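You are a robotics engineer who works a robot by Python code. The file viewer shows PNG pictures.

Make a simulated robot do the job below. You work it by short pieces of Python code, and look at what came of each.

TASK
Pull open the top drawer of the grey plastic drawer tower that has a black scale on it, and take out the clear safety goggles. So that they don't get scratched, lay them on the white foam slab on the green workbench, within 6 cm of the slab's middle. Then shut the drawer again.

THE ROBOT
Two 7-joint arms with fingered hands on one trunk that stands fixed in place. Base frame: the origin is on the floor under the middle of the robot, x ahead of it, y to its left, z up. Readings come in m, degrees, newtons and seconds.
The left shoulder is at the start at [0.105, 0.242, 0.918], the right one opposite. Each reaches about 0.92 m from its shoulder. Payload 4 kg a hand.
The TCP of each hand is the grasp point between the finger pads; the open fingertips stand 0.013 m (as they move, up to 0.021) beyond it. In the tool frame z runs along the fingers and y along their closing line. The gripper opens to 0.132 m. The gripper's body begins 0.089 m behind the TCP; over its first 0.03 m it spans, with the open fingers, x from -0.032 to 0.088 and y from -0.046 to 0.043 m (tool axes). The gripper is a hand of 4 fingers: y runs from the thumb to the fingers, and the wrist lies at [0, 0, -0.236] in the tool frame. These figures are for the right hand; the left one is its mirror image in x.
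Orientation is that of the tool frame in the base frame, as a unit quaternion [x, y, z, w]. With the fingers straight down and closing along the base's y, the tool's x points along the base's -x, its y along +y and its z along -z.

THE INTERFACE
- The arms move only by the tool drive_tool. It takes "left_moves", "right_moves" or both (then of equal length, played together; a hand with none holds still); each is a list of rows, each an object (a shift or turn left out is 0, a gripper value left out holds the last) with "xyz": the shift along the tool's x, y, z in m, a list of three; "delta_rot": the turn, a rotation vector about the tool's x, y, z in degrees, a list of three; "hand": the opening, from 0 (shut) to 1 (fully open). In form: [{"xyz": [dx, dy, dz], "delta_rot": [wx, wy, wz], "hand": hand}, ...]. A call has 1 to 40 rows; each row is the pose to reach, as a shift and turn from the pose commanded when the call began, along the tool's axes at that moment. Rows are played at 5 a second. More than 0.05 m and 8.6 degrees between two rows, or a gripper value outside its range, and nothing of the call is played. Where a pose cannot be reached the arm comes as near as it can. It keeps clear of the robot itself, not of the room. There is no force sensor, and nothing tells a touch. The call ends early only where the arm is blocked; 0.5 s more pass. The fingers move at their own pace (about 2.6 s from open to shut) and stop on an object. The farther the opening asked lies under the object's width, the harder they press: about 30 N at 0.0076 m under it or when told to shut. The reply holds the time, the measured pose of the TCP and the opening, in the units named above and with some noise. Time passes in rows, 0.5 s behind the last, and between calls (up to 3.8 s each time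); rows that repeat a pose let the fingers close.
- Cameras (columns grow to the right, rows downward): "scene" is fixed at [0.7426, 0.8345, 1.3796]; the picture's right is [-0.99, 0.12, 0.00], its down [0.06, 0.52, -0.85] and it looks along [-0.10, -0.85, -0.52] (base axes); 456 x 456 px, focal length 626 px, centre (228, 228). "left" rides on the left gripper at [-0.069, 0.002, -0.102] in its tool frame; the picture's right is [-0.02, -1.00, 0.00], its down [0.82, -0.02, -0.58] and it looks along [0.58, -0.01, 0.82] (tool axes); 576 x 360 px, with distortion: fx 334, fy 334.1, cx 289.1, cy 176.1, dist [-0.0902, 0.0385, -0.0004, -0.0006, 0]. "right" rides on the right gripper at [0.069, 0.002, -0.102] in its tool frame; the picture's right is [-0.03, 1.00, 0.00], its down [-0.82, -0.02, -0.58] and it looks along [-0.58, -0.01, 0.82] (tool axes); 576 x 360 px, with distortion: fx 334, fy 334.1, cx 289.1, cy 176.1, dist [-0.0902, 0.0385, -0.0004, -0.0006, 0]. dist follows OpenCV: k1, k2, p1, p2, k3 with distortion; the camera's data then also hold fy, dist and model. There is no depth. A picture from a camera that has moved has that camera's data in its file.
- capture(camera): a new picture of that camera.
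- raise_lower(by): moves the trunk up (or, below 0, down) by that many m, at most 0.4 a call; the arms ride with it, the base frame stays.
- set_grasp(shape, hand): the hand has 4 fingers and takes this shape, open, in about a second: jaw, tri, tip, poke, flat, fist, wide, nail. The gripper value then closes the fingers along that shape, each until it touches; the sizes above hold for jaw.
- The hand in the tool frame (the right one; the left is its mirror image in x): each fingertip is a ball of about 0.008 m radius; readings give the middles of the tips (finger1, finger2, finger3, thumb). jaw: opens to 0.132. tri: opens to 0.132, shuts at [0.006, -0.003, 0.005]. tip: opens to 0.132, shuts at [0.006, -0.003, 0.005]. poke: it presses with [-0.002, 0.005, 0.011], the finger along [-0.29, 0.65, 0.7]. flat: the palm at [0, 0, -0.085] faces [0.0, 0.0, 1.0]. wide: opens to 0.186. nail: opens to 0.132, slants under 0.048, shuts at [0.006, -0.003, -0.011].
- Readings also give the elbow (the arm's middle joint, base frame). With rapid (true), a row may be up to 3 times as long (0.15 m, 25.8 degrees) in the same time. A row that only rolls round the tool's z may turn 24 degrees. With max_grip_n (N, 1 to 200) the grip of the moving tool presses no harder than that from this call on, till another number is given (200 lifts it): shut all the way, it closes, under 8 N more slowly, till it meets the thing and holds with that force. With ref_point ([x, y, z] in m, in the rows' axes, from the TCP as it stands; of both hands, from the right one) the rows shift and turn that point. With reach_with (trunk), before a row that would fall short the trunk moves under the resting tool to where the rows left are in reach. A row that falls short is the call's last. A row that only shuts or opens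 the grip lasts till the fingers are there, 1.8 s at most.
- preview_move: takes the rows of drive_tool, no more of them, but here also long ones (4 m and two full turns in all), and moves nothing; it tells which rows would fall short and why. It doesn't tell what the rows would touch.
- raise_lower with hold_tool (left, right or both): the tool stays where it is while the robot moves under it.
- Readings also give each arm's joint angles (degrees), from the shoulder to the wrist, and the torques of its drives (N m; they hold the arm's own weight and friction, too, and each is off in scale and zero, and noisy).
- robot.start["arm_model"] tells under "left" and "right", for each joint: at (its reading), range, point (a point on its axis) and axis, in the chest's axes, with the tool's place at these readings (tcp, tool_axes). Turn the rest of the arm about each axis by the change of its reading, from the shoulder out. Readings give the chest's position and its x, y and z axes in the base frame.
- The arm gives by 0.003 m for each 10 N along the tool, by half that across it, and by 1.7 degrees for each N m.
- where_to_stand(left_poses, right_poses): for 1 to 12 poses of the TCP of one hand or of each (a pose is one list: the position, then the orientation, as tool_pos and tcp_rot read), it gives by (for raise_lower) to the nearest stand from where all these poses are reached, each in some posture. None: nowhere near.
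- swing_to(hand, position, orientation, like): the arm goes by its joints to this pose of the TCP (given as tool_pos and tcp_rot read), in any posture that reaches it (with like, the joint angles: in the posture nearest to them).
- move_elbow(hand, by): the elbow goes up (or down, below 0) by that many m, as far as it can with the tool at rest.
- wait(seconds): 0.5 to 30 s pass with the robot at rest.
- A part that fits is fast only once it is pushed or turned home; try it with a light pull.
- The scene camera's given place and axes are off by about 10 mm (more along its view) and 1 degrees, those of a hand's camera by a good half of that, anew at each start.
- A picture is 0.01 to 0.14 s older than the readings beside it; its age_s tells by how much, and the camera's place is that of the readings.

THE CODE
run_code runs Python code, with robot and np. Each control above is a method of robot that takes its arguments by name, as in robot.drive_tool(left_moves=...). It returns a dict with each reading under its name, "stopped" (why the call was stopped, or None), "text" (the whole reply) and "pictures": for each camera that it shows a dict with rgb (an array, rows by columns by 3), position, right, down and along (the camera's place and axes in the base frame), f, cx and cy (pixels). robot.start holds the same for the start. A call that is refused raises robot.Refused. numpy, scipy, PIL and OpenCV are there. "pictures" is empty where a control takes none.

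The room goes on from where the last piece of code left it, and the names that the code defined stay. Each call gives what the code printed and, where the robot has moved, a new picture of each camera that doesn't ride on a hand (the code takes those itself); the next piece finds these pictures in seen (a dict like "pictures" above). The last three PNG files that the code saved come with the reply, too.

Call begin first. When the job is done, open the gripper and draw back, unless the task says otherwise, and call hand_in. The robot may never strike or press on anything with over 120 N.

Request:
begin()

```text
The code runs in /workdir/runs/start0.
time_s: 0.0
left_tool_pos: [0.5362, 0.0878, 0.9687]
left_tcp_rot: [0.0, 1.0, -0.001, -0.001]
left_grip_width: 0.1319
left_shape: jaw
left_fingertips: [[-0.0181, 0.0737, 0.005], [0.0184, 0.0742, 0.0058], [0.0178, -0.0743, 0.0051], [-0.0181, -0.075, 0.0053]]
left_joint angles: [132.5, 22.9, -74.0, 85.7, -68.6, 115.2, -19.3]
left_joint torques: [20.61, -3.25, 4.5, -1.85, -0.18, 0.45, -0.19]
left_elbow: [0.41, 0.3537, 1.0599]
right_tool_pos: [0.3902, -0.3562, 0.9709]
right_tcp_rot: [0.001, 1.0, 0.0, -0.002]
right_grip_width: 0.1319
right_shape: jaw
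right_fingertips: [[0.0172, 0.0741, 0.0053], [-0.0188, 0.0739, 0.0051], [-0.0181, -0.0743, 0.005], [0.018, -0.0737, 0.0054]]
right_joint angles: [29.9, 136.9, 13.2, 113.9, -37.8, 90.7, 115.5]
right_joint torques: [7.1, 10.56, 3.87, -6.94, -0.07, -0.02, 0.04]
right_elbow: [0.0884, -0.4793, 1.183]
trunk travel left (down, up): [-0.15, 0.605]
chest position: [0.0876, -0.0006, 0.9229]
chest axes: [[0.9427, -0.0002, -0.3337], [0.0002, 1.0, 0.0], [0.3337, -0.0001, 0.9427]]
at 0 s; pictures: scene
```

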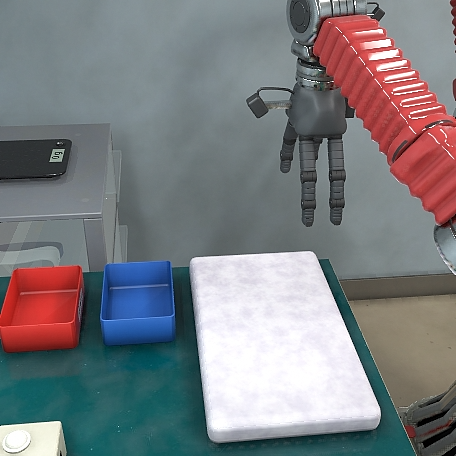

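```python
from PIL import Image
import json
print(robot.start.keys())
print(robot.start['arm_model'])
def save(p,name,scale=2):
    im=Image.fromarray(p['rgb']); im=im.resize((int(im.width*scale),int(im.height*scale)),Image.LANCZOS); im.save(name)
P={}
for c in ['scene','left','right']:
    r=robot.capture(camera=c)
    p=r['pictures'][c]; P[c]=p
    print(c,{k:v for k,v in p.items() if k!='rgb'})
    save(p,c+'.png')
```

```text
dict_keys(['stopped', 'text', 'time_s', 'left_tool_pos', 'left_tcp_rot', 'left_grip_width', 'left_shape', 'left_fingertips', 'left_joint angles', 'left_joint torques', 'left_elbow', 'right_tool_pos', 'right_tcp_rot', 'right_grip_width', 'right_shape', 'right_fingertips', 'right_joint angles', 'right_joint torques', 'right_elbow', 'trunk travel left (down, up)', 'chest position', 'chest axes', 'pictures', 'arm_model'])
{'left': {'at': [132.5, 22.88, -73.99, 85.68, -68.61, 115.2, -19.32], 'range': [[-66.0, 170.0], [-23.0, 147.0], [-147.0, 147.0], [2.0, 144.0], [-164.0, 164.0], [-115.0, 115.0], [-172.0, 172.0]], 'point': [[0.0186, 0.1704, 0.0012], [0.0186, 0.2424, 0.0012], [0.0906, 0.2837, 0.0673], [0.2613, 0.3526, 0.2356], [0.2966, 0.2774, 0.3061], [0.3276, 0.088, 0.4174], [0.3459, 0.0879, 0.3655]], 'axis': [[0.0, -1.0, 0.0], [-0.6763, 0.0, 0.7366], [-0.6787, -0.3889, -0.6231], [0.7291, -0.2541, -0.6355], [-0.1397, 0.8537, -0.5016], [0.8898, 0.3305, 0.3147], [-0.3336, 0.0005, 0.9427]], 'slides': [False, False, False, False, False, False, False], 'tcp': [0.4064, 0.0878, 0.1946], 'tool_axes': [[-0.9427, 0.0003, -0.3336], [0.0005, 1.0, -0.0004], [0.3336, -0.0005, -0.9427]]}, 'right': {'at': [29.92, 136.88, 13.25, 113.88, -37.77, 90.71, 115.47], 'range': [[-66.0, 170.0], [-23.0, 147.0], [-147.0, 147.0], [2.0, 144.0], [-164.0, 164.0], [-115.0, 115.0],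 [-172.0, 172.0]], 'point': [[0.0186, -0.1704, 0.0012], [0.0186, -0.2424, 0.0012], [-0.0201, -0.3149, 0.0683], [-0.0868, -0.4789, 0.244], [0.001, -0.4512, 0.3022], [0.189, -0.3559, 0.3716], [0.2073, -0.3558, 0.3198]], 'axis': [[0.0, -1.0, 0.0], [-0.8662, 0.0, -0.4996], [-0.3647, -0.6836, 0.6323], [-0.531, 0.7105, 0.4619], [0.8471, 0.4297, 0.3128], [-0.4052, 0.903, -0.1433], [0.3335, 0.0001, -0.9427]], 'slides': [False, False, False, False, False, False, False], 'tcp': [0.2678, -0.3558, 0.1488], 'tool_axes': [[-0.9427, 0.0004, -0.3335], [0.0004, 1.0, 0.0002], [0.3335, 0.0001, -0.9427]]}}
scene {'position': array([0.7426, 0.8345, 1.3796]), 'right': array([-0.9933,  0.1156,  0.    ]), 'down': array([ 0.0606,  0.5202, -0.8519]), 'along': array([-0.0985, -0.8462, -0.5237]), 'f': 626.4, 'cx': 228.0, 'cy': 228.0, 'age_s': 0.087}
left {'position': array([0.6049, 0.0895, 1.071 ]), 'right': array([ 0.0253, -0.9997,  0.0017]), 'down': array([-0.8152, -0.0197,  0.5787]), 'along': array([-0.5785, -0.016 , -0.8155]), 'f': 334.0, 'cx': 289.1, 'cy': 176.1, 'fy': 334.1, 'dist': array([-0.0902,  0.0385, -0.0004, -0.0006,  0.    ]), 'model': 'radial', 'age_s': 0.079}
right {'position': array([ 0.3219, -0.354 ,  1.0733]), 'right': array([0.0256, 0.9997, 0.0015]), 'down': array([ 0.8169, -0.0218,  0.5763]), 'along': array([ 0.5761, -0.0136, -0.8172]), 'f': 334.0, 'cx': 289.1, 'cy': 176.1, 'fy': 334.1, 'dist': array([-0.0902,  0.0385, -0.0004, -0.0006,  0.    ]), 'model': 'radial', 'age_s': 0.084}
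at 0 s; pictures: scene.png, left.png, right.png
```

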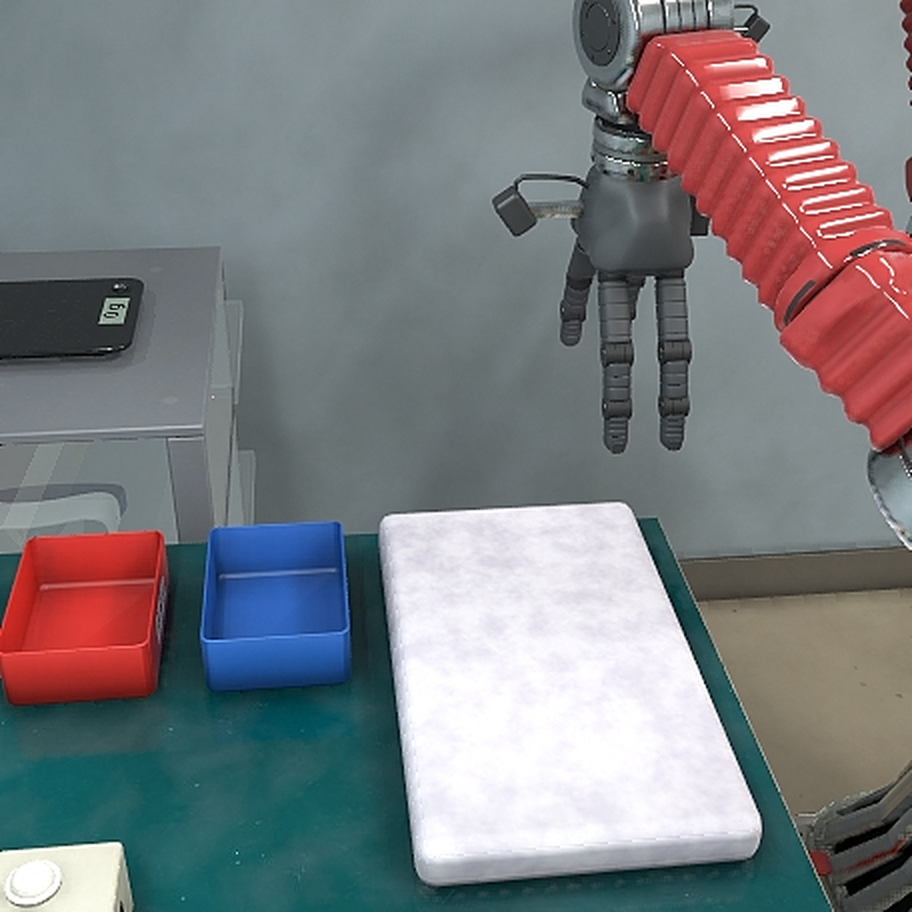

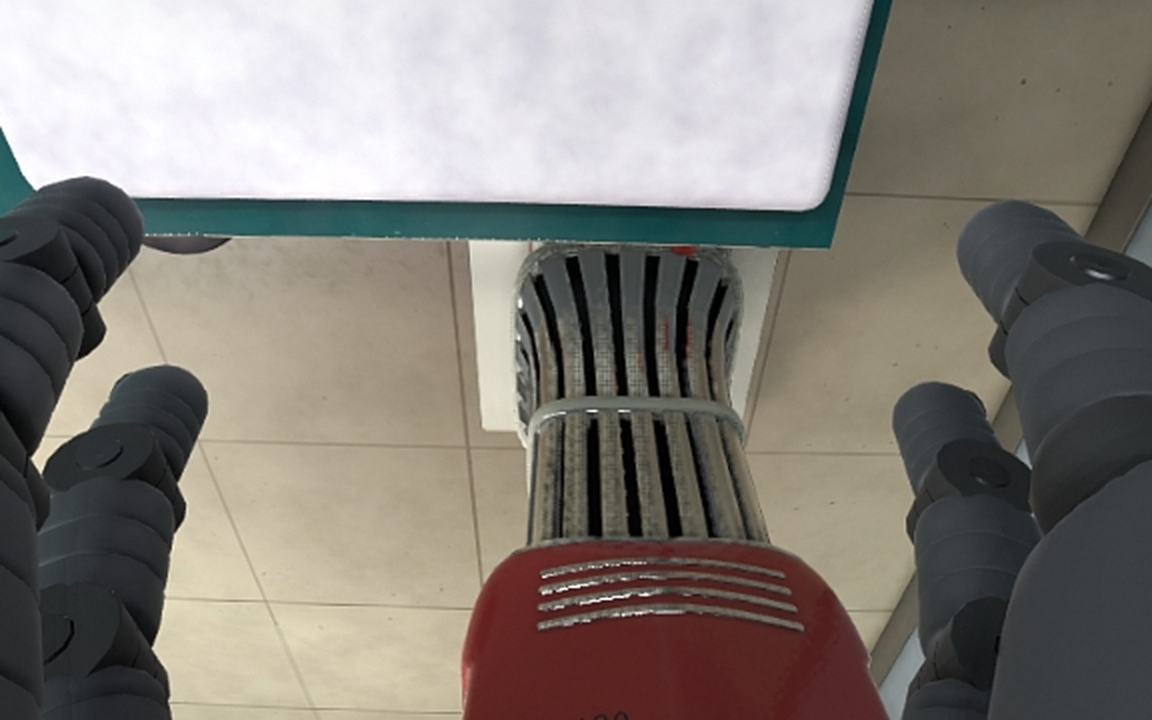

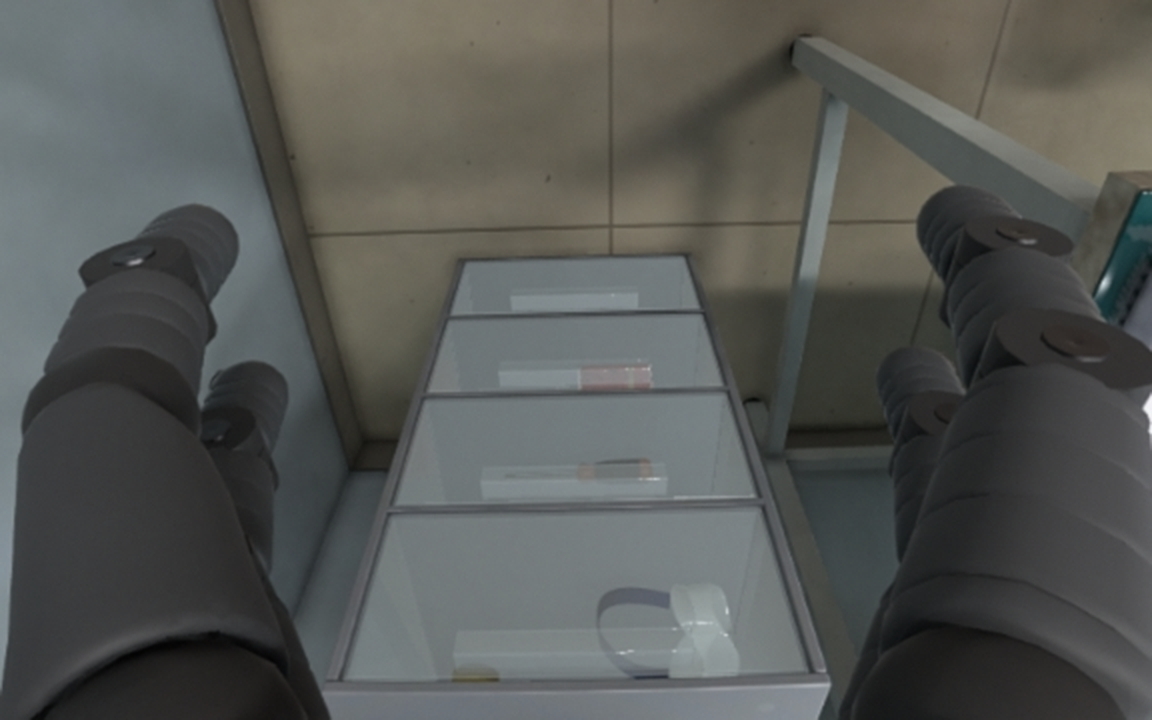

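```python
import cv2
from scipy.spatial.transform import Rotation as R
np.set_printoptions(precision=4,suppress=True)
def ray(p,u,v):
    if 'dist' in p:
        K=np.array([[p['f'],0,p['cx']],[0,p['fy'],p['cy']],[0,0,1]])
        x,y=cv2.undistortPoints(np.array([[[u,v]]],float),K,np.array(p['dist']))[0,0]
    else:
        x,y=(u-p['cx'])/p['f'],(v-p['cy'])/p['f']
    d=x*np.array(p['right'])+y*np.array(p['down'])+np.array(p['along'])
    return np.array(p['position']),d/np.linalg.norm(d)
def hit(p,u,v,val,ax=2):
    o,d=ray(p,u,v); return o+d*(val-o[ax])/d[ax]
def proj(p,X):
    d=np.array(X)-p['position']; z=d@p['along']; x=d@p['right']/z; y=d@p['down']/z
    if 'dist' in p:
        k1,k2,p1,p2,k3=p['dist']; r2=x*x+y*y; s=1+k1*r2+k2*r2*r2+k3*r2**3
        x,y=x*s+2*p1*x*y+p2*(r2+2*x*x), y*s+p1*(r2+2*y*y)+2*p2*x*y
    return np.array([p['cx']+p['f']*x,p['cy']+p.get('fy',p['f'])*y])
def tri(obs):
    A=np.zeros((3,3));b=np.zeros(3);rs=[]
    for p,u,v in obs:
        o,d=ray(p,u,v);M=np.eye(3)-np.outer(d,d);A+=M;b+=M@o;rs.append((o,M))
    X=np.linalg.solve(A,b)
    return X,[round(float(np.linalg.norm(M@(X-o))),4) for o,M in rs]
def crop(p,box,name,scale=4,gain=1.0,step=20):
    from PIL import ImageDraw
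    a=np.clip(p['rgb'].astype(float)*gain,0,255).astype(np.uint8)
    im=Image.fromarray(a).crop(box); im=im.resize((im.width*scale,im.height*scale),Image.BICUBIC)
    d=ImageDraw.Draw(im)
    for u in range((box[0]//step+1)*step,box[2],step):
        x=(u-box[0]+.5)*scale; d.line([(x,0),(x,8)],fill=(255,255,0)); d.text((x+2,8),str(u),fill=(255,255,0))
    for v in range((box[1]//step+1)*step,box[3],step):
        y=(v-box[1]+.5)*scale; d.line([(0,y),(8,y)],fill=(255,255,0)); d.text((10,y-4),str(v),fill=(255,255,0))
    im.save(name)
crop(P['right'],(140,110,440,360),'a.png',4,1.5)
crop(P['scene'],(0,100,200,300),'b.png',5,1.2)
for uv in [(230,129),(344,127)]: print(hit(P['right'],*uv,0.0))
print(tri([(P['right'],164,343),(P['scene'],110,124)]))
print(tri([(P['right'],414,338),(P['scene'],102,214)]))
```

```text
[ 0.8662 -0.5786  0.    ]
[ 0.869  -0.1699  0.    ]
(array([ 0.8557, -0.5781,  0.803 ]), [0.0106, 0.0106])
(array([ 0.8523, -0.1656,  0.7994]), [0.0076, 0.0076])
at 0 s; pictures: a.png, b.png
```

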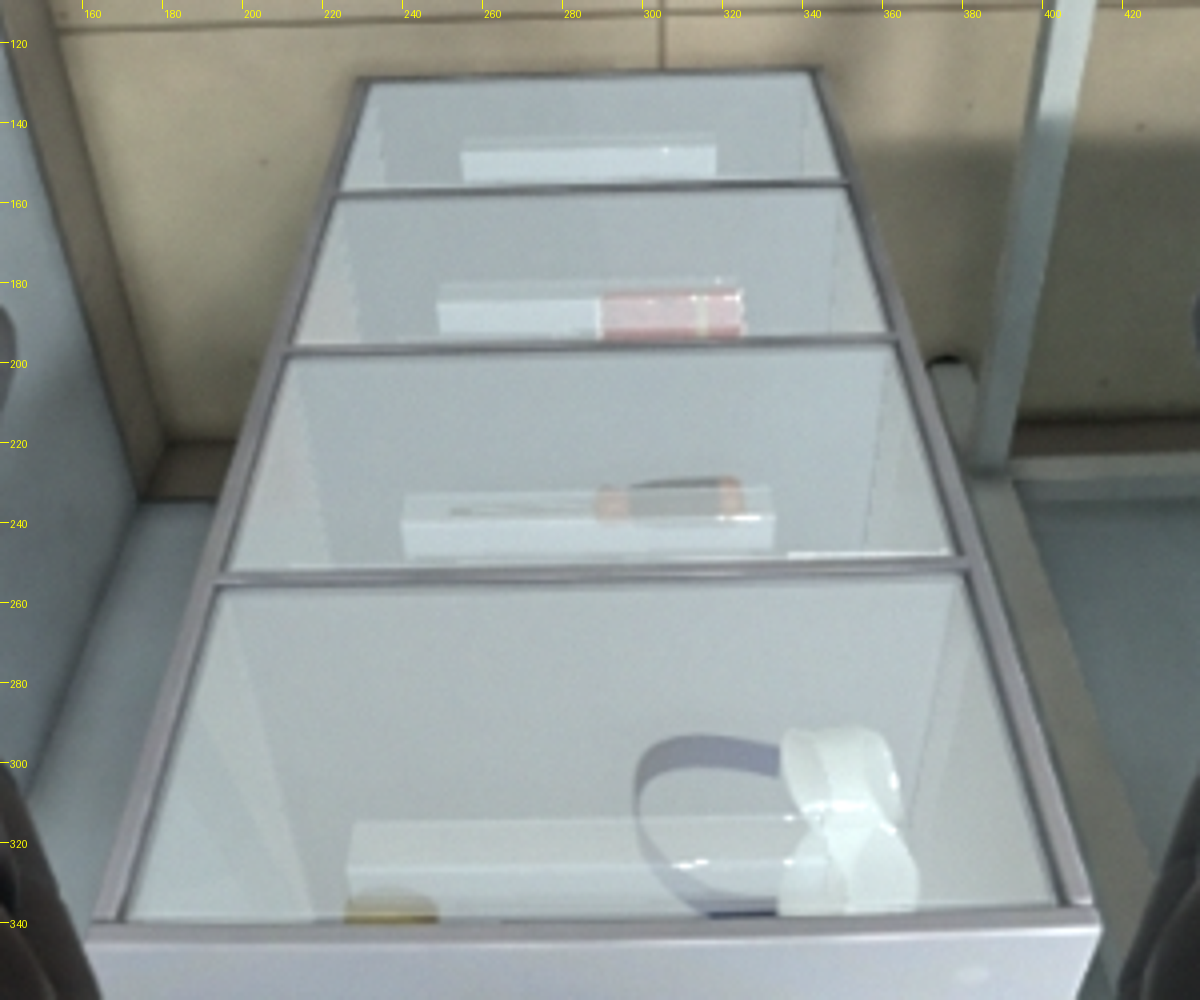

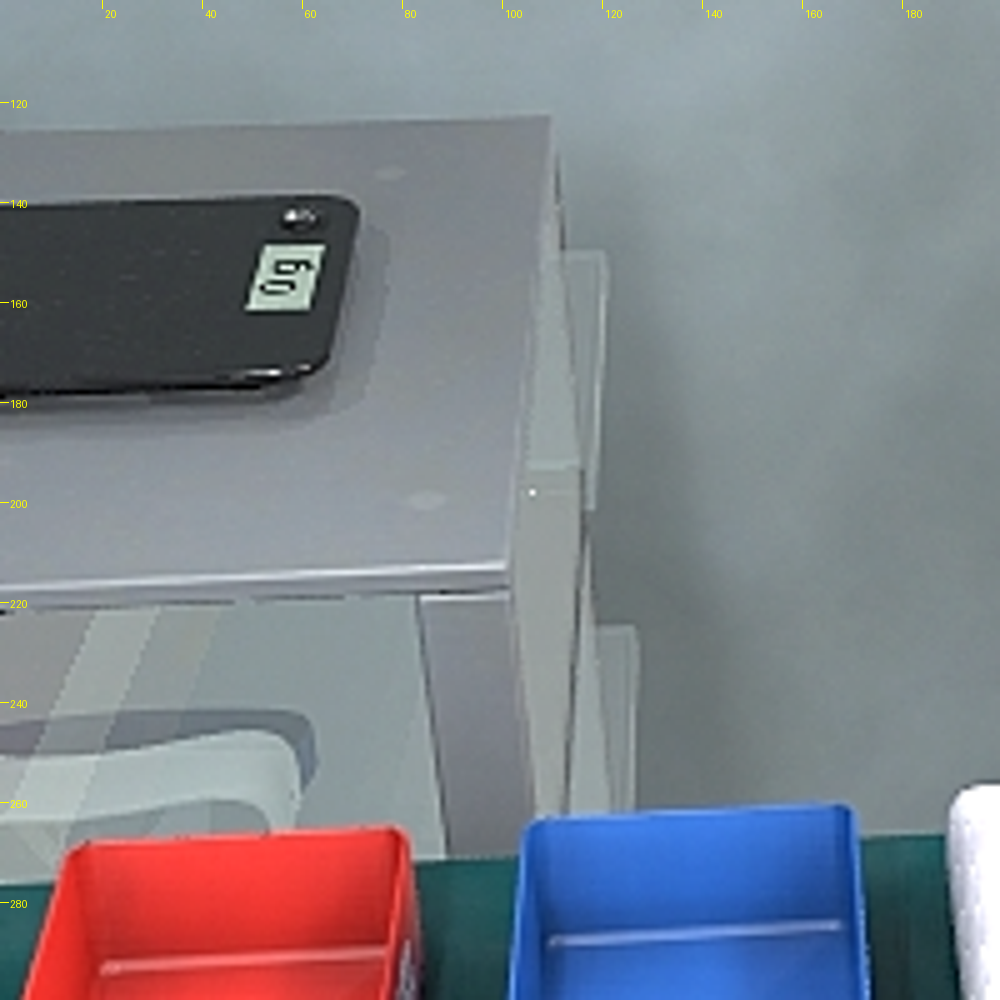

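```python
from scipy.spatial.transform import Slerp
S={'last':robot.start}
CMD={h:(np.array(robot.start[h+'_tool_pos']),R.from_quat(robot.start[h+'_tcp_rot'])) for h in ['left','right']}
def meas(h):
    r=S['last']; return np.array(r[h+'_tool_pos']),R.from_quat(r[h+'_tcp_rot'])
def sync(h): CMD[h]=meas(h)
def frame(z,x=None,y=None):
    z=np.array(z,float);z/=np.linalg.norm(z)
    if x is not None:
        x=np.array(x,float);x-=z*(x@z);x/=np.linalg.norm(x);y=np.cross(z,x)
    else:
        y=np.array(y,float);y-=z*(y@z);y/=np.linalg.norm(y);x=np.cross(y,z)
    return R.from_matrix(np.c_[x,y,z])
def mkrows(h,wps,step=0.03,astep=6,hand=None):
    p0,R0=CMD[h]; rows=[]; pp,Rp=p0,R0; poses=[]
    for p,Rr in wps:
        p=pp if p is None else np.array(p,float); Rr=Rp if Rr is None else Rr
        rv=(Rp.inv()*Rr).as_rotvec()
        n=max(1,int(np.ceil(max(np.linalg.norm(p-pp)/step,np.degrees(np.linalg.norm(rv))/astep))))
        for i in range(1,n+1):
            poses.append((pp+(p-pp)*i/n,Rp*R.from_rotvec(rv*i/n)))
        pp,Rp=p,Rr
    return poses
def rel(h,poses,hand=None):
    p0,R0=CMD[h]; rows=[]
    for p,Rr in poses:
        row={'xyz':R0.inv().apply(p-p0).tolist(),'delta_rot':(R0.inv()*Rr).as_rotvec(degrees=True).tolist()}
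        if hand is not None: row['hand']=hand
        rows.append(row)
    return rows
def show(h,r=None):
    r=r or S['last']
    print(h,'t',r['time_s'],'pos',r[h+'_tool_pos'],'rot',r[h+'_tcp_rot'],'w',r[h+'_grip_width'],'\n  q',r[h+'_joint angles'],'tq',r[h+'_joint torques'],'elbow',r[h+'_elbow'],'stopped',r['stopped'])
def go(h,wps,step=0.03,astep=6,hand=None,quiet=False,**kw):
    poses=mkrows(h,wps,step,astep)
    for i in range(0,len(poses),40):
        ch=poses[i:i+40]
        r=robot.drive_tool(**{h+'_moves':rel(h,ch,hand)},**kw); S['last']=r
        CMD[h]=ch[-1]
        pm,Rm=meas(h); e=np.linalg.norm(pm-ch[-1][0]); ea=np.degrees((Rm.inv()*ch[-1][1]).magnitude())
        if r['stopped'] or e>0.012:
            print('!!',r['text']); 
            if r['stopped']: sync(h)
            break
    if not quiet: show(h); print('  err',pm-CMD[h][0],round(ea,2))
    return r
def prev(h,wps):
    poses=mkrows(h,wps,0.1,20)
    r=robot.preview_move(**{h+'_moves':rel(h,poses)}); print(r['text']); return r
def grip(h,val,n=1,**kw):
    r=robot.drive_tool(**{h+'_moves':[{'hand':val}]*n},**kw); S['last']=r; show(h); return r
def cap(c,name=None,scale=2):
    r=robot.capture(camera=c); p=r['pictures'][c]
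    if name: save(p,name,scale)
    return p
def pitch(a): # fingers tilted forward by a deg from straight down, camera toward the robot (right hand)
    a=np.radians(a); return frame([np.sin(a),0,-np.cos(a)],y=[0,1,0])
prev('right',[([0.62,-0.37,0.90],pitch(10))])
prev('right',[([0.70,-0.37,0.74],pitch(50))])
for nm,Rr in [('hor y up',frame([1,0,0],y=[0,0,1])),('hor y down',frame([1,0,0],y=[0,0,-1])),('down',frame([0,0,-1],y=[1,0,0])),('down2',frame([0,0,-1],y=[-1,0,0]))]:
    print(nm,robot.where_to_stand(right_poses=[[x,-0.37,0.75]+Rr.as_quat().tolist() for x in (0.85,0.7,0.55)])['text'])
```

```text
every row is in reach
right fingertips at the last pose, as now bent (base frame): [[0.603, -0.295, 0.895], [0.638, -0.295, 0.902], [0.638, -0.443, 0.902], [0.603, -0.443, 0.895]]
every row is in reach
right fingertips at the last pose, as now bent (base frame): [[0.692, -0.295, 0.727], [0.715, -0.295, 0.754], [0.716, -0.443, 0.754], [0.693, -0.443, 0.727]]
hor y up by: 0.0
hor y down by: 0.0
down by: None
down2 by: None
at 0 s; pictures: scene
```

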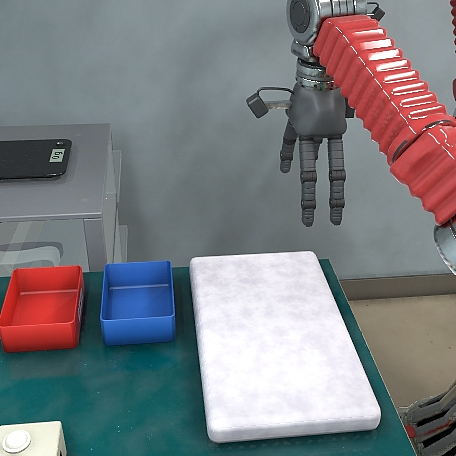

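```python
go('right',[([0.62,-0.37,0.90],pitch(10))])
v1=cap('right'); 
go('right',[([0.72,-0.37,0.72],pitch(50))])
v2=cap('right')
crop(v1,(0,0,576,360),'a.png',2,1.4,40);crop(v2,(0,0,576,360),'b.png',2,1.4,40)
```

```text
right t 3.0 pos [0.617, -0.3677, 0.9033] rot [0.0, 0.996, 0.0, 0.089] w 0.1319 
  q [-10.2, 137.6, 32.9, 87.8, -53.7, 76.4, 112.7] tq [19.83, 8.48, 4.85, -5.72, -0.09, -0.16, 0.05] elbow [0.2616, -0.469, 1.1422] stopped None
  err [-0.003   0.0023  0.0033] 0.21
right t 5.5 pos [0.72, -0.3697, 0.7263] rot [-0.003, 0.905, 0.002, 0.426] w 0.1319 
  q [-36.2, 122.3, 37.1, 107.2, -135.5, 34.4, 168.5] tq [21.26, 6.61, 5.74, -2.86, -0.38, -0.33, 0.0] elbow [0.2844, -0.5316, 1.0162] stopped None
  err [0.     0.0003 0.0063] 0.59
at 6 s; pictures: scene, a.png, b.png
```

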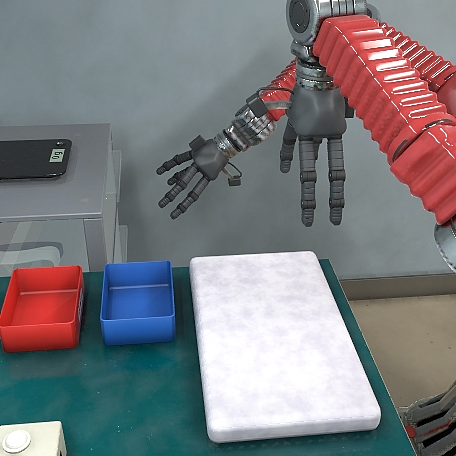

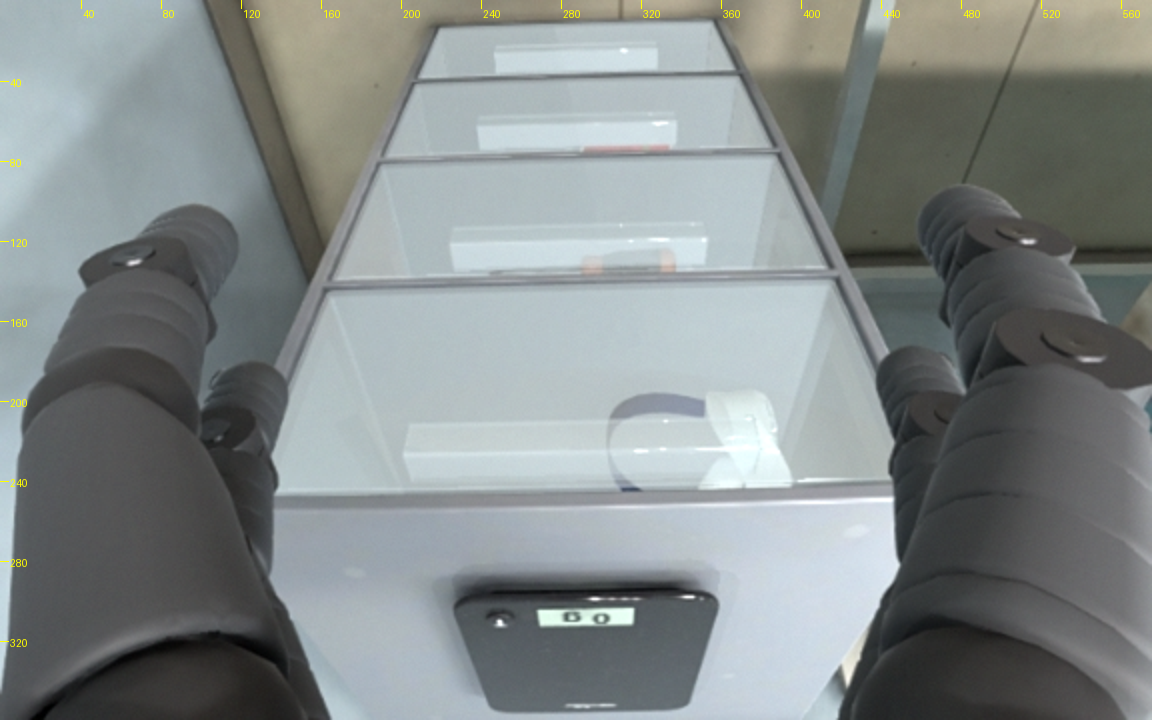

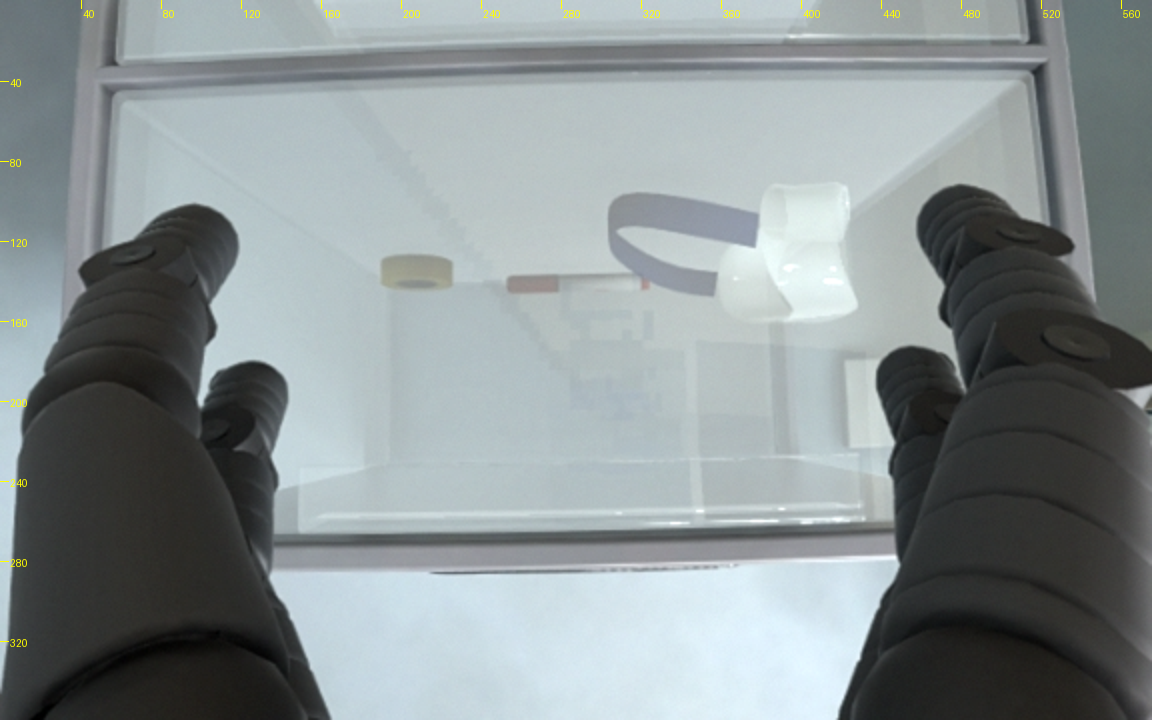

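```python
def crop(p,box,name,scale=4,lo=None,hi=None,step=20,pts=None):
    from PIL import ImageDraw
    a=p['rgb'].astype(float)
    if lo is None:
        sub=a[box[1]:box[3],box[0]:box[2]]; lo,hi=np.percentile(sub,1),np.percentile(sub,99.8)
    a=np.clip((a-lo)/(hi-lo)*255,0,255).astype(np.uint8)
    im=Image.fromarray(a).crop(box); im=im.resize((im.width*scale,im.height*scale),Image.BICUBIC)
    d=ImageDraw.Draw(im)
    for u in range((box[0]//step+1)*step,box[2],step):
        x=(u-box[0]+.5)*scale; d.line([(x,0),(x,8)],fill=(255,0,0)); d.text((x+2,8),str(u),fill=(255,0,0))
    for v in range((box[1]//step+1)*step,box[3],step):
        y=(v-box[1]+.5)*scale; d.line([(0,y),(8,y)],fill=(255,0,0)); d.text((10,y-4),str(v),fill=(255,0,0))
    for X in (pts or []):
        u,v=proj(p,X); x=(u-box[0]+.5)*scale;y=(v-box[1]+.5)*scale; d.ellipse([x-3,y-3,x+3,y+3],outline=(255,0,255))
    im.save(name)
r=robot.wait(seconds=1); S['last']=r; show('right')
v2b=cap('right'); print(v2['position'],v2b['position'])
crop(v1,(180,180,420,270),'a.png',6,150,240)
crop(v2b,(130,200,460,300),'b.png',4,130,220)
```

```text
right t 6.5 pos [0.7201, -0.3699, 0.7263] rot [-0.003, 0.905, 0.002, 0.426] w 0.1319 
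  q [-36.2, 122.3, 37.1, 107.2, -135.5, 34.4, 168.5] tq [20.65, 7.09, 6.0, -2.6, -0.45, -0.25, 0.03] elbow [0.2844, -0.5316, 1.0162] stopped None
[ 0.597  -0.3702  0.7372] [ 0.597  -0.3703  0.7372]
at 7 s; pictures: scene, a.png, b.png
```

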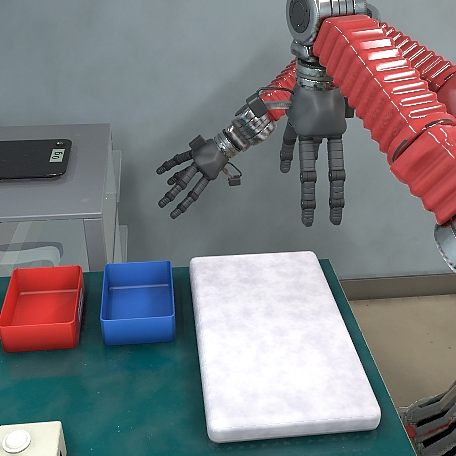

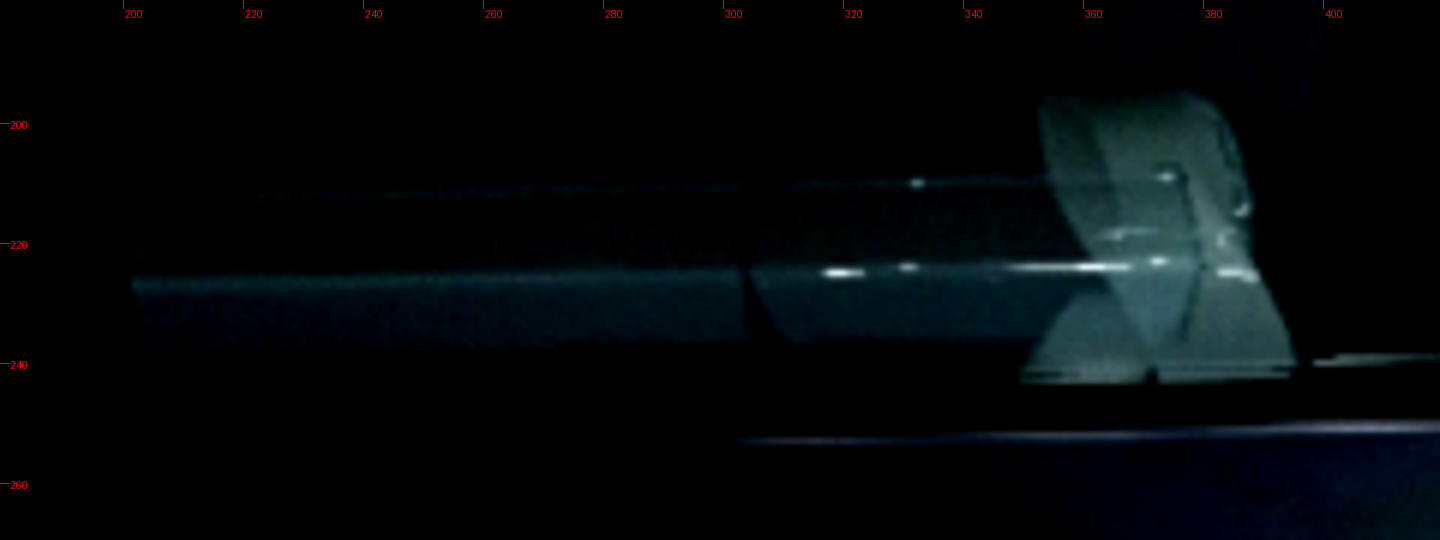

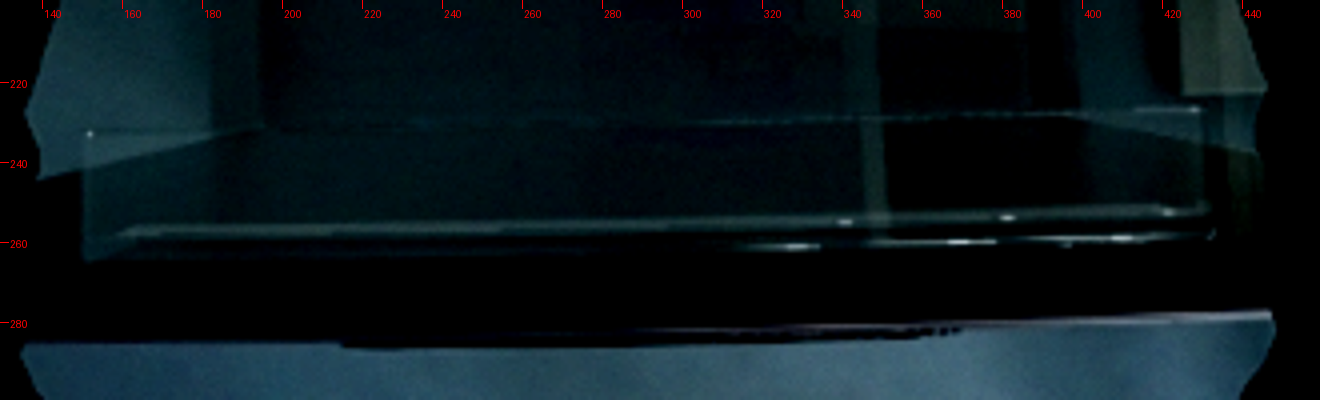

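```python
for nm,a,b in [('FB -y',(203.5,212),(150.5,232)),('FT -y',(201.5,226),(150,264)),('FB +y',(377,209),(431,226)),('FT +y',(380,223),(433,258)),('rail -y',(164,143),(53,42)),('rail +y',(417,137),(521,31))]:
    print(nm,tri([(v1,*a),(v2b,*b)]))
print(hit(v1,204.5,237.5,0.86,0),hit(v1,377,235.5,0.86,0))
print('top edge',tri([(v1,290,251),(v2b,290,283)]))
crop(v1,(180,180,420,270),'a.png',6,110,200)
crop(v2b,(130,200,460,300),'b.png',4,100,190)
crop(v2b,(170,70,450,180),'c.png',5,90,230)
```

```text
FB -y (array([ 0.8254, -0.4692,  0.7564]), [0.0005, 0.0005])
FT -y (array([ 0.8224, -0.4677,  0.7778]), [0.0, 0.0])
FB +y (array([ 0.8267, -0.2743,  0.756 ]), [0.0004, 0.0004])
FT +y (array([ 0.8238, -0.2752,  0.7774]), [0.0002, 0.0002])
rail -y (array([ 0.8473, -0.5626,  0.6044]), [0.0006, 0.0006])
rail +y (array([ 0.8488, -0.1806,  0.6028]), [0.0003, 0.0003])
[ 0.86   -0.4742  0.7671] [ 0.86   -0.2706  0.7689]
top edge (array([ 0.8448, -0.3729,  0.7966]), [0.0003, 0.0003])
at 7 s; pictures: a.png, b.png, c.png
```

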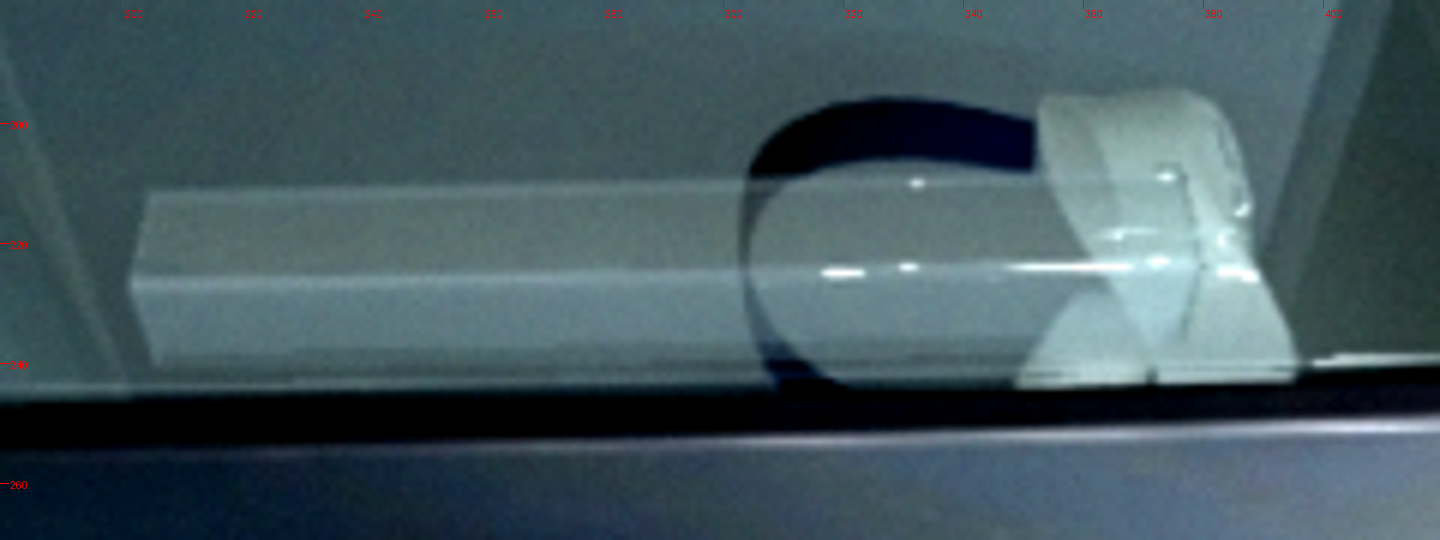

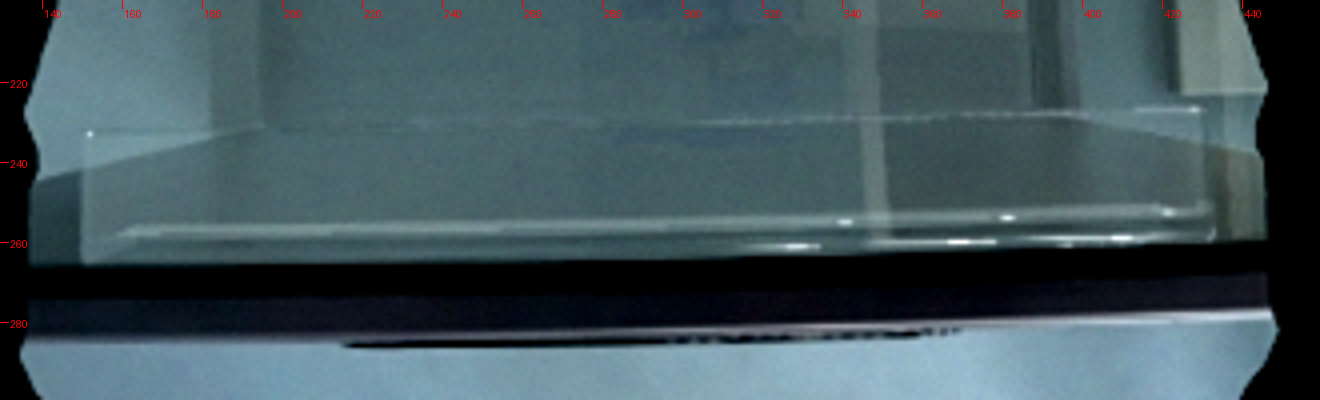

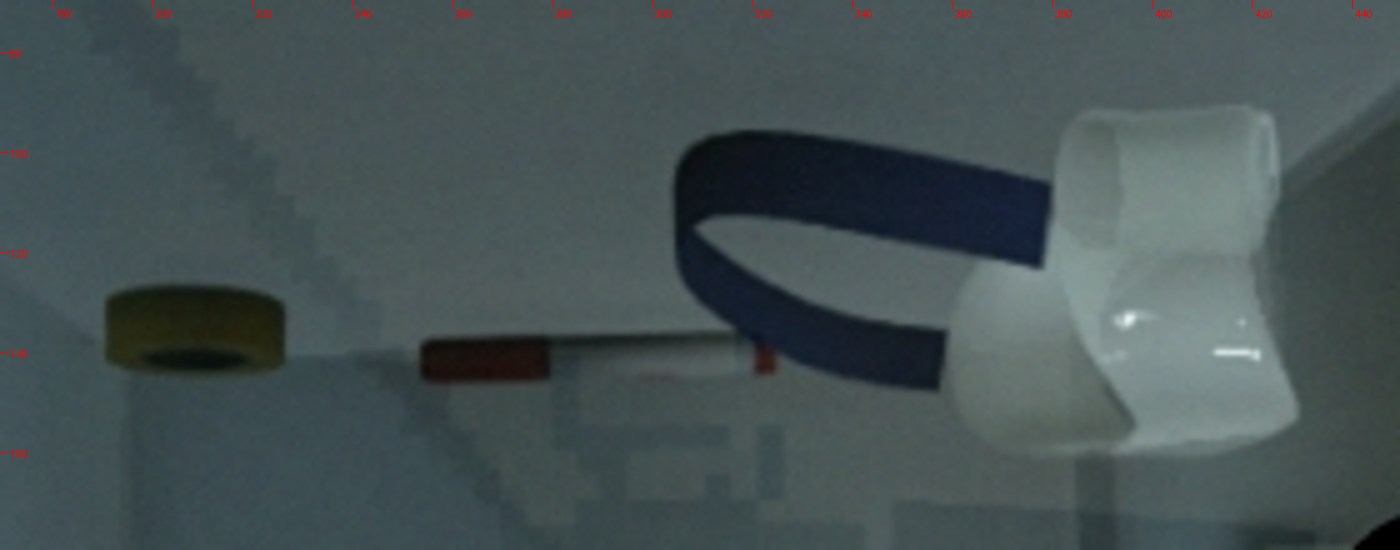

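```python
print(robot.start['arm_model']['right']['range'])
Rup=frame([1,0,0],y=[0,0,1]);Rdn=frame([1,0,0],y=[0,0,-1])
for Rr in (Rup,Rdn):
    prev('right',[([0.70,-0.37,0.767],Rr),([0.83,-0.37,0.767],None),([0.5,-0.37,0.767],None)])
```

```text
[[-66.0, 170.0], [-23.0, 147.0], [-147.0, 147.0], [2.0, 144.0], [-164.0, 164.0], [-115.0, 115.0], [-172.0, 172.0]]
right hand would fall short: row 2, 3, 4, 5, 6, 7, 8, 9, 10, 11 (row 2: joint 1, 7 at its end (1 is at the shoulder); short by 0.009 m and 18.0 degrees; the last pose is in reach with the trunk moved by 0.05 m; with reach_with the robot looks for a place from which the rows are in reach)
right fingertips at the last pose, as now bent (base frame): [[0.505, -0.351, 0.844], [0.505, -0.387, 0.844], [0.506, -0.387, 0.696], [0.505, -0.351, 0.696]]
right hand would fall short: row 3, 4, 5, 6, 7, 8, 9, 10, 11 (row 3: joint 1, 5 at its end (1 is at the shoulder); short by 0.009 m and 20.0 degrees; the last pose is in reach with the trunk moved by 0.05 m; with reach_with the robot looks for a place from which the rows are in reach)
right fingertips at the last pose, as now bent (base frame): [[0.506, -0.387, 0.696], [0.505, -0.351, 0.696], [0.505, -0.351, 0.844], [0.505, -0.387, 0.844]]
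at 7 s; pictures: scene
```

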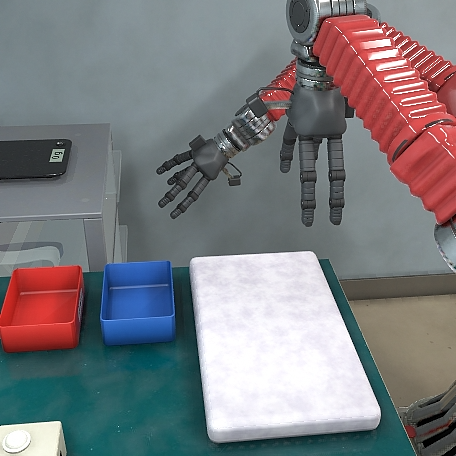

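```python
from scipy.optimize import least_squares
AM=robot.start['arm_model']
def chest():
    r=S['last']; return np.array(r['chest position']),np.array(r['chest axes']).T
def fk(h,q,ch=None,full=False):
    m=AM[h]; cp,cR=ch or chest()
    Rr=np.eye(3);t=np.zeros(3);pts=[]
    for i in range(7):
        a=np.array(m['axis'][i]);a/=np.linalg.norm(a);p=np.array(m['point'][i])
        pts.append(cp+cR@(Rr@p+t))
        th=np.radians(q[i]-m['at'][i]);K=np.array([[0,-a[2],a[1]],[a[2],0,-a[0]],[-a[1],a[0],0]])
        Ri=np.eye(3)+np.sin(th)*K+(1-np.cos(th))*K@K
        t=t+Rr@(p-Ri@p);Rr=Rr@Ri
    pos=cp+cR@(Rr@np.array(m['tcp'])+t); M=cR@Rr@np.array(m['tool_axes']).T
    return (pos,M,pts) if full else (pos,M)
print(fk('right',S['last']['right_joint angles'],full=True)); print(chest())
def ik(h,p,Rr,q0,w=0.0005,ch=None,margin=4):
    rg=np.array(AM[h]['range']);M0=Rr.as_matrix();ch=ch or chest()
    lo,hi=rg[:,0]+margin,rg[:,1]-margin
    def f(q):
        pos,M=fk(h,q,ch);E=M0.T@M
        return np.r_[(pos-p)*10,(M-M0).ravel(),w*(q-q0)]
    s=least_squares(f,np.clip(q0,lo+.1,hi-.1),bounds=(lo,hi),max_nfev=60)
    pos,M,pts=fk(h,s.x,ch,True)
    return s.x,np.linalg.norm(pos-p),np.degrees(R.from_matrix(M0.T@M).magnitude()),pts[3]
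def iks(h,p,Rr,n=25,ch=None):
    rg=np.array(AM[h]['range']);out=[];rng=np.random.default_rng(0)
    for i in range(n):
        q,e,ea,el=ik(h,np.array(p),Rr,rng.uniform(rg[:,0],rg[:,1]),w=1e-5,ch=ch)
        if e<0.003 and ea<1: out.append((np.min(np.minimum(q-rg[:,0],rg[:,1]-q)),q,el))
    out.sort(key=lambda t:-t[0]);return out
for nm,Rr in (('up',Rup),('dn',Rdn)):
    for x in (0.83,0.52):
        print(nm,x)
        for m,q,el in iks('right',[x,-0.37,0.767],Rr)[:6]: print('  ',round(m),q.round(),el.round(2))
# goggles
print('strap joint near top',tri([(v1,351.5,207.5),(v2b,378,122.5)]),'bottom',tri([(v1,351.5,199.5),(v2b,379.5,106)]))
print('strap joint far',tri([(P['right'],333.5,337),(v2b,358.5,135.5)]))
```

```text
(array([ 0.7196, -0.3696,  0.7278]), array([[-0.6389, -0.0062,  0.7692],
       [-0.0042,  1.    ,  0.0046],
       [-0.7692, -0.0003, -0.6389]]), [array([ 0.1049, -0.1699,  0.9212]), array([ 0.1049, -0.2419,  0.9212]), array([ 0.1516, -0.3316,  0.9534]), array([ 0.2874, -0.5308,  1.0171]), array([ 0.3817, -0.4945,  0.9766]), array([ 0.5378, -0.3707,  0.8788]), array([ 0.58  , -0.3704,  0.8437])])
(array([0.0869, 0.0005, 0.9262]), array([[ 0.9439,  0.    ,  0.3303],
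       [ 0.    ,  1.    ,  0.    ],
       [-0.3303,  0.    ,  0.9439]]))
up 0.83
   55 [ 92.  56. -91.  89. -30. -37. 116.] [ 0.32 -0.52  0.86]
   55 [ 81.  56. -75.  89. -28. -33. 106.] [ 0.31 -0.52  0.82]
   55 [ 78.  55. -70.  89. -28. -32. 102.] [ 0.3  -0.52  0.81]
   55 [ 56.  43. -32.  89. -11. -25.  62.] [ 0.29 -0.47  0.72]
   55 [ 52.  38. -23.  89.  -4. -24.  47.] [ 0.28 -0.45  0.7 ]
   38 [ 48.  15.   4.  89.  23. -29.  -9.] [ 0.29 -0.34  0.64]
up 0.52
dn 0.83
   55 [ 84.  56. -79.  89. -29. -34. -71.] [ 0.31 -0.52  0.83]
   55 [ 64.  50. -47.  89. -21. -28. -98.] [ 0.29 -0.5   0.76]
   55 [  58.   45.  -36.   89.  -14.  -26. -112.] [ 0.29 -0.48  0.73]
   55 [  57.   45.  -35.   89.  -14.  -26. -113.] [ 0.29 -0.48  0.73]
   45 [  53.   40.  -27.   89.   -7.  -25. -127.] [ 0.28 -0.46  0.7 ]
   44 [  53.   40.  -26.   89.   -6.  -25. -128.] [ 0.28 -0.46  0.7 ]
dn 0.52
strap joint near top (array([ 0.9495, -0.276 ,  0.6539]), [0.0003, 0.0003]) bottom (array([ 0.9519, -0.273 ,  0.635 ]), [0.0001, 0.0001])
strap joint far (array([ 1.1343, -0.2608,  0.6317]), [0.0008, 0.0008])
at 7 s; pictures: none, as the robot has not moved
```

```python
print('bench corner',tri([(P['left'],415.5,123.5),(P['scene'],328.5,259)]))
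X,e=tri([(P['left'],413,104),(P['scene'],313,251)]);print('slab corner',X,e)
for uv in [(313,251),(190,258),(208,432),(381,413)]: print(hit(P['scene'],*uv,X[2]))
for nm,Rr in (('up',Rup),('dn',Rdn)):
    print(nm,robot.where_to_stand(right_poses=[[x,-0.37,0.767]+Rr.as_quat().tolist() for x in (0.84,0.7,0.52,0.46)])['text'])
cp,cR=chest()
for dz in (0,0.1,0.2):
  for y in (-0.37,-0.43):
    for x in (0.84,0.6,0.52,0.47):
        o=iks('right',[x,y,0.767],Rdn,n=8,ch=(cp+[0,0,dz],cR))
        print(dz,y,x,[(round(m),q.round().tolist()) for m,q,el in o[:1]])
```

```text
bench corner (array([ 0.4594, -0.0454,  0.7606]), [0.0041, 0.0041])
slab corner [ 0.4943 -0.0243  0.7937] [0.004, 0.004]
[ 0.4987 -0.0221  0.7937]
[ 0.7059 -0.0252  0.7937]
[0.7082 0.3369 0.7937]
[0.4983 0.3325 0.7937]
up by: 0.1
dn by: 0.1
0 -0.37 0.84 [(57, [67.0, 50.0, -51.0, 87.0, -22.0, -27.0, -95.0])]
0 -0.37 0.6 [(11, [90.0, 85.0, -102.0, 133.0, -39.0, -56.0, -64.0])]
0 -0.37 0.52 []
0 -0.37 0.47 []
0 -0.43 0.84 [(62, [61.0, 50.0, -39.0, 82.0, -15.0, -18.0, -105.0])]
0 -0.43 0.6 [(16, [-9.0, 65.0, 12.0, 128.0, -28.0, -29.0, -90.0])]
0 -0.43 0.52 [(6, [-32.0, 56.0, 31.0, 138.0, -33.0, -25.0, -89.0])]
0 -0.43 0.47 []
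0.1 -0.37 0.84 [(55, [49.0, 32.0, -25.0, 76.0, -34.0, -13.0, -107.0])]
0.1 -0.37 0.6 [(22, [1.0, 39.0, -1.0, 122.0, -35.0, -21.0, -109.0])]
0.1 -0.37 0.52 [(12, [-16.0, 36.0, 8.0, 132.0, -45.0, -18.0, -102.0])]
0.1 -0.37 0.47 [(8, [88.0, 87.0, -133.0, 136.0, -69.0, -75.0, -51.0])]
0.1 -0.43 0.84 [(60, [50.0, 37.0, -23.0, 71.0, -39.0, -6.0, -99.0])]
0.1 -0.43 0.6 [(27, [-2.0, 43.0, 7.0, 117.0, -34.0, -14.0, -104.0])]
0.1 -0.43 0.52 [(18, [-7.0, 12.0, 29.0, 126.0, -112.0, 23.0, -43.0])]
0.1 -0.43 0.47 [(13, [90.0, 96.0, -132.0, 131.0, -75.0, -64.0, -41.0])]
0.2 -0.37 0.84 [(50, [49.0, 27.0, -27.0, 58.0, -114.0, -13.0, -30.0])]
0.2 -0.37 0.6 [(38, [2.0, 26.0, 0.0, 106.0, -84.0, -7.0, -71.0])]
0.2 -0.37 0.52 [(29, [51.0, 72.0, -96.0, 115.0, -70.0, -72.0, -46.0])]
0.2 -0.37 0.47 [(25, [-17.0, 6.0, 19.0, 119.0, -57.0, 14.0, -108.0])]
0.2 -0.43 0.84 [(39, [48.0, 16.0, 7.0, 51.0, -54.0, 17.0, -117.0])]
0.2 -0.43 0.6 [(42, [1.0, 43.0, -6.0, 102.0, -95.0, -18.0, -44.0])]
0.2 -0.43 0.52 [(34, [-10.0, 17.0, 20.0, 110.0, -52.0, 12.0, -105.0])]
0.2 -0.43 0.47 [(30, [-18.0, 15.0, 22.0, 114.0, -39.0, 15.0, -117.0])]
at 7 s; pictures: scene
```

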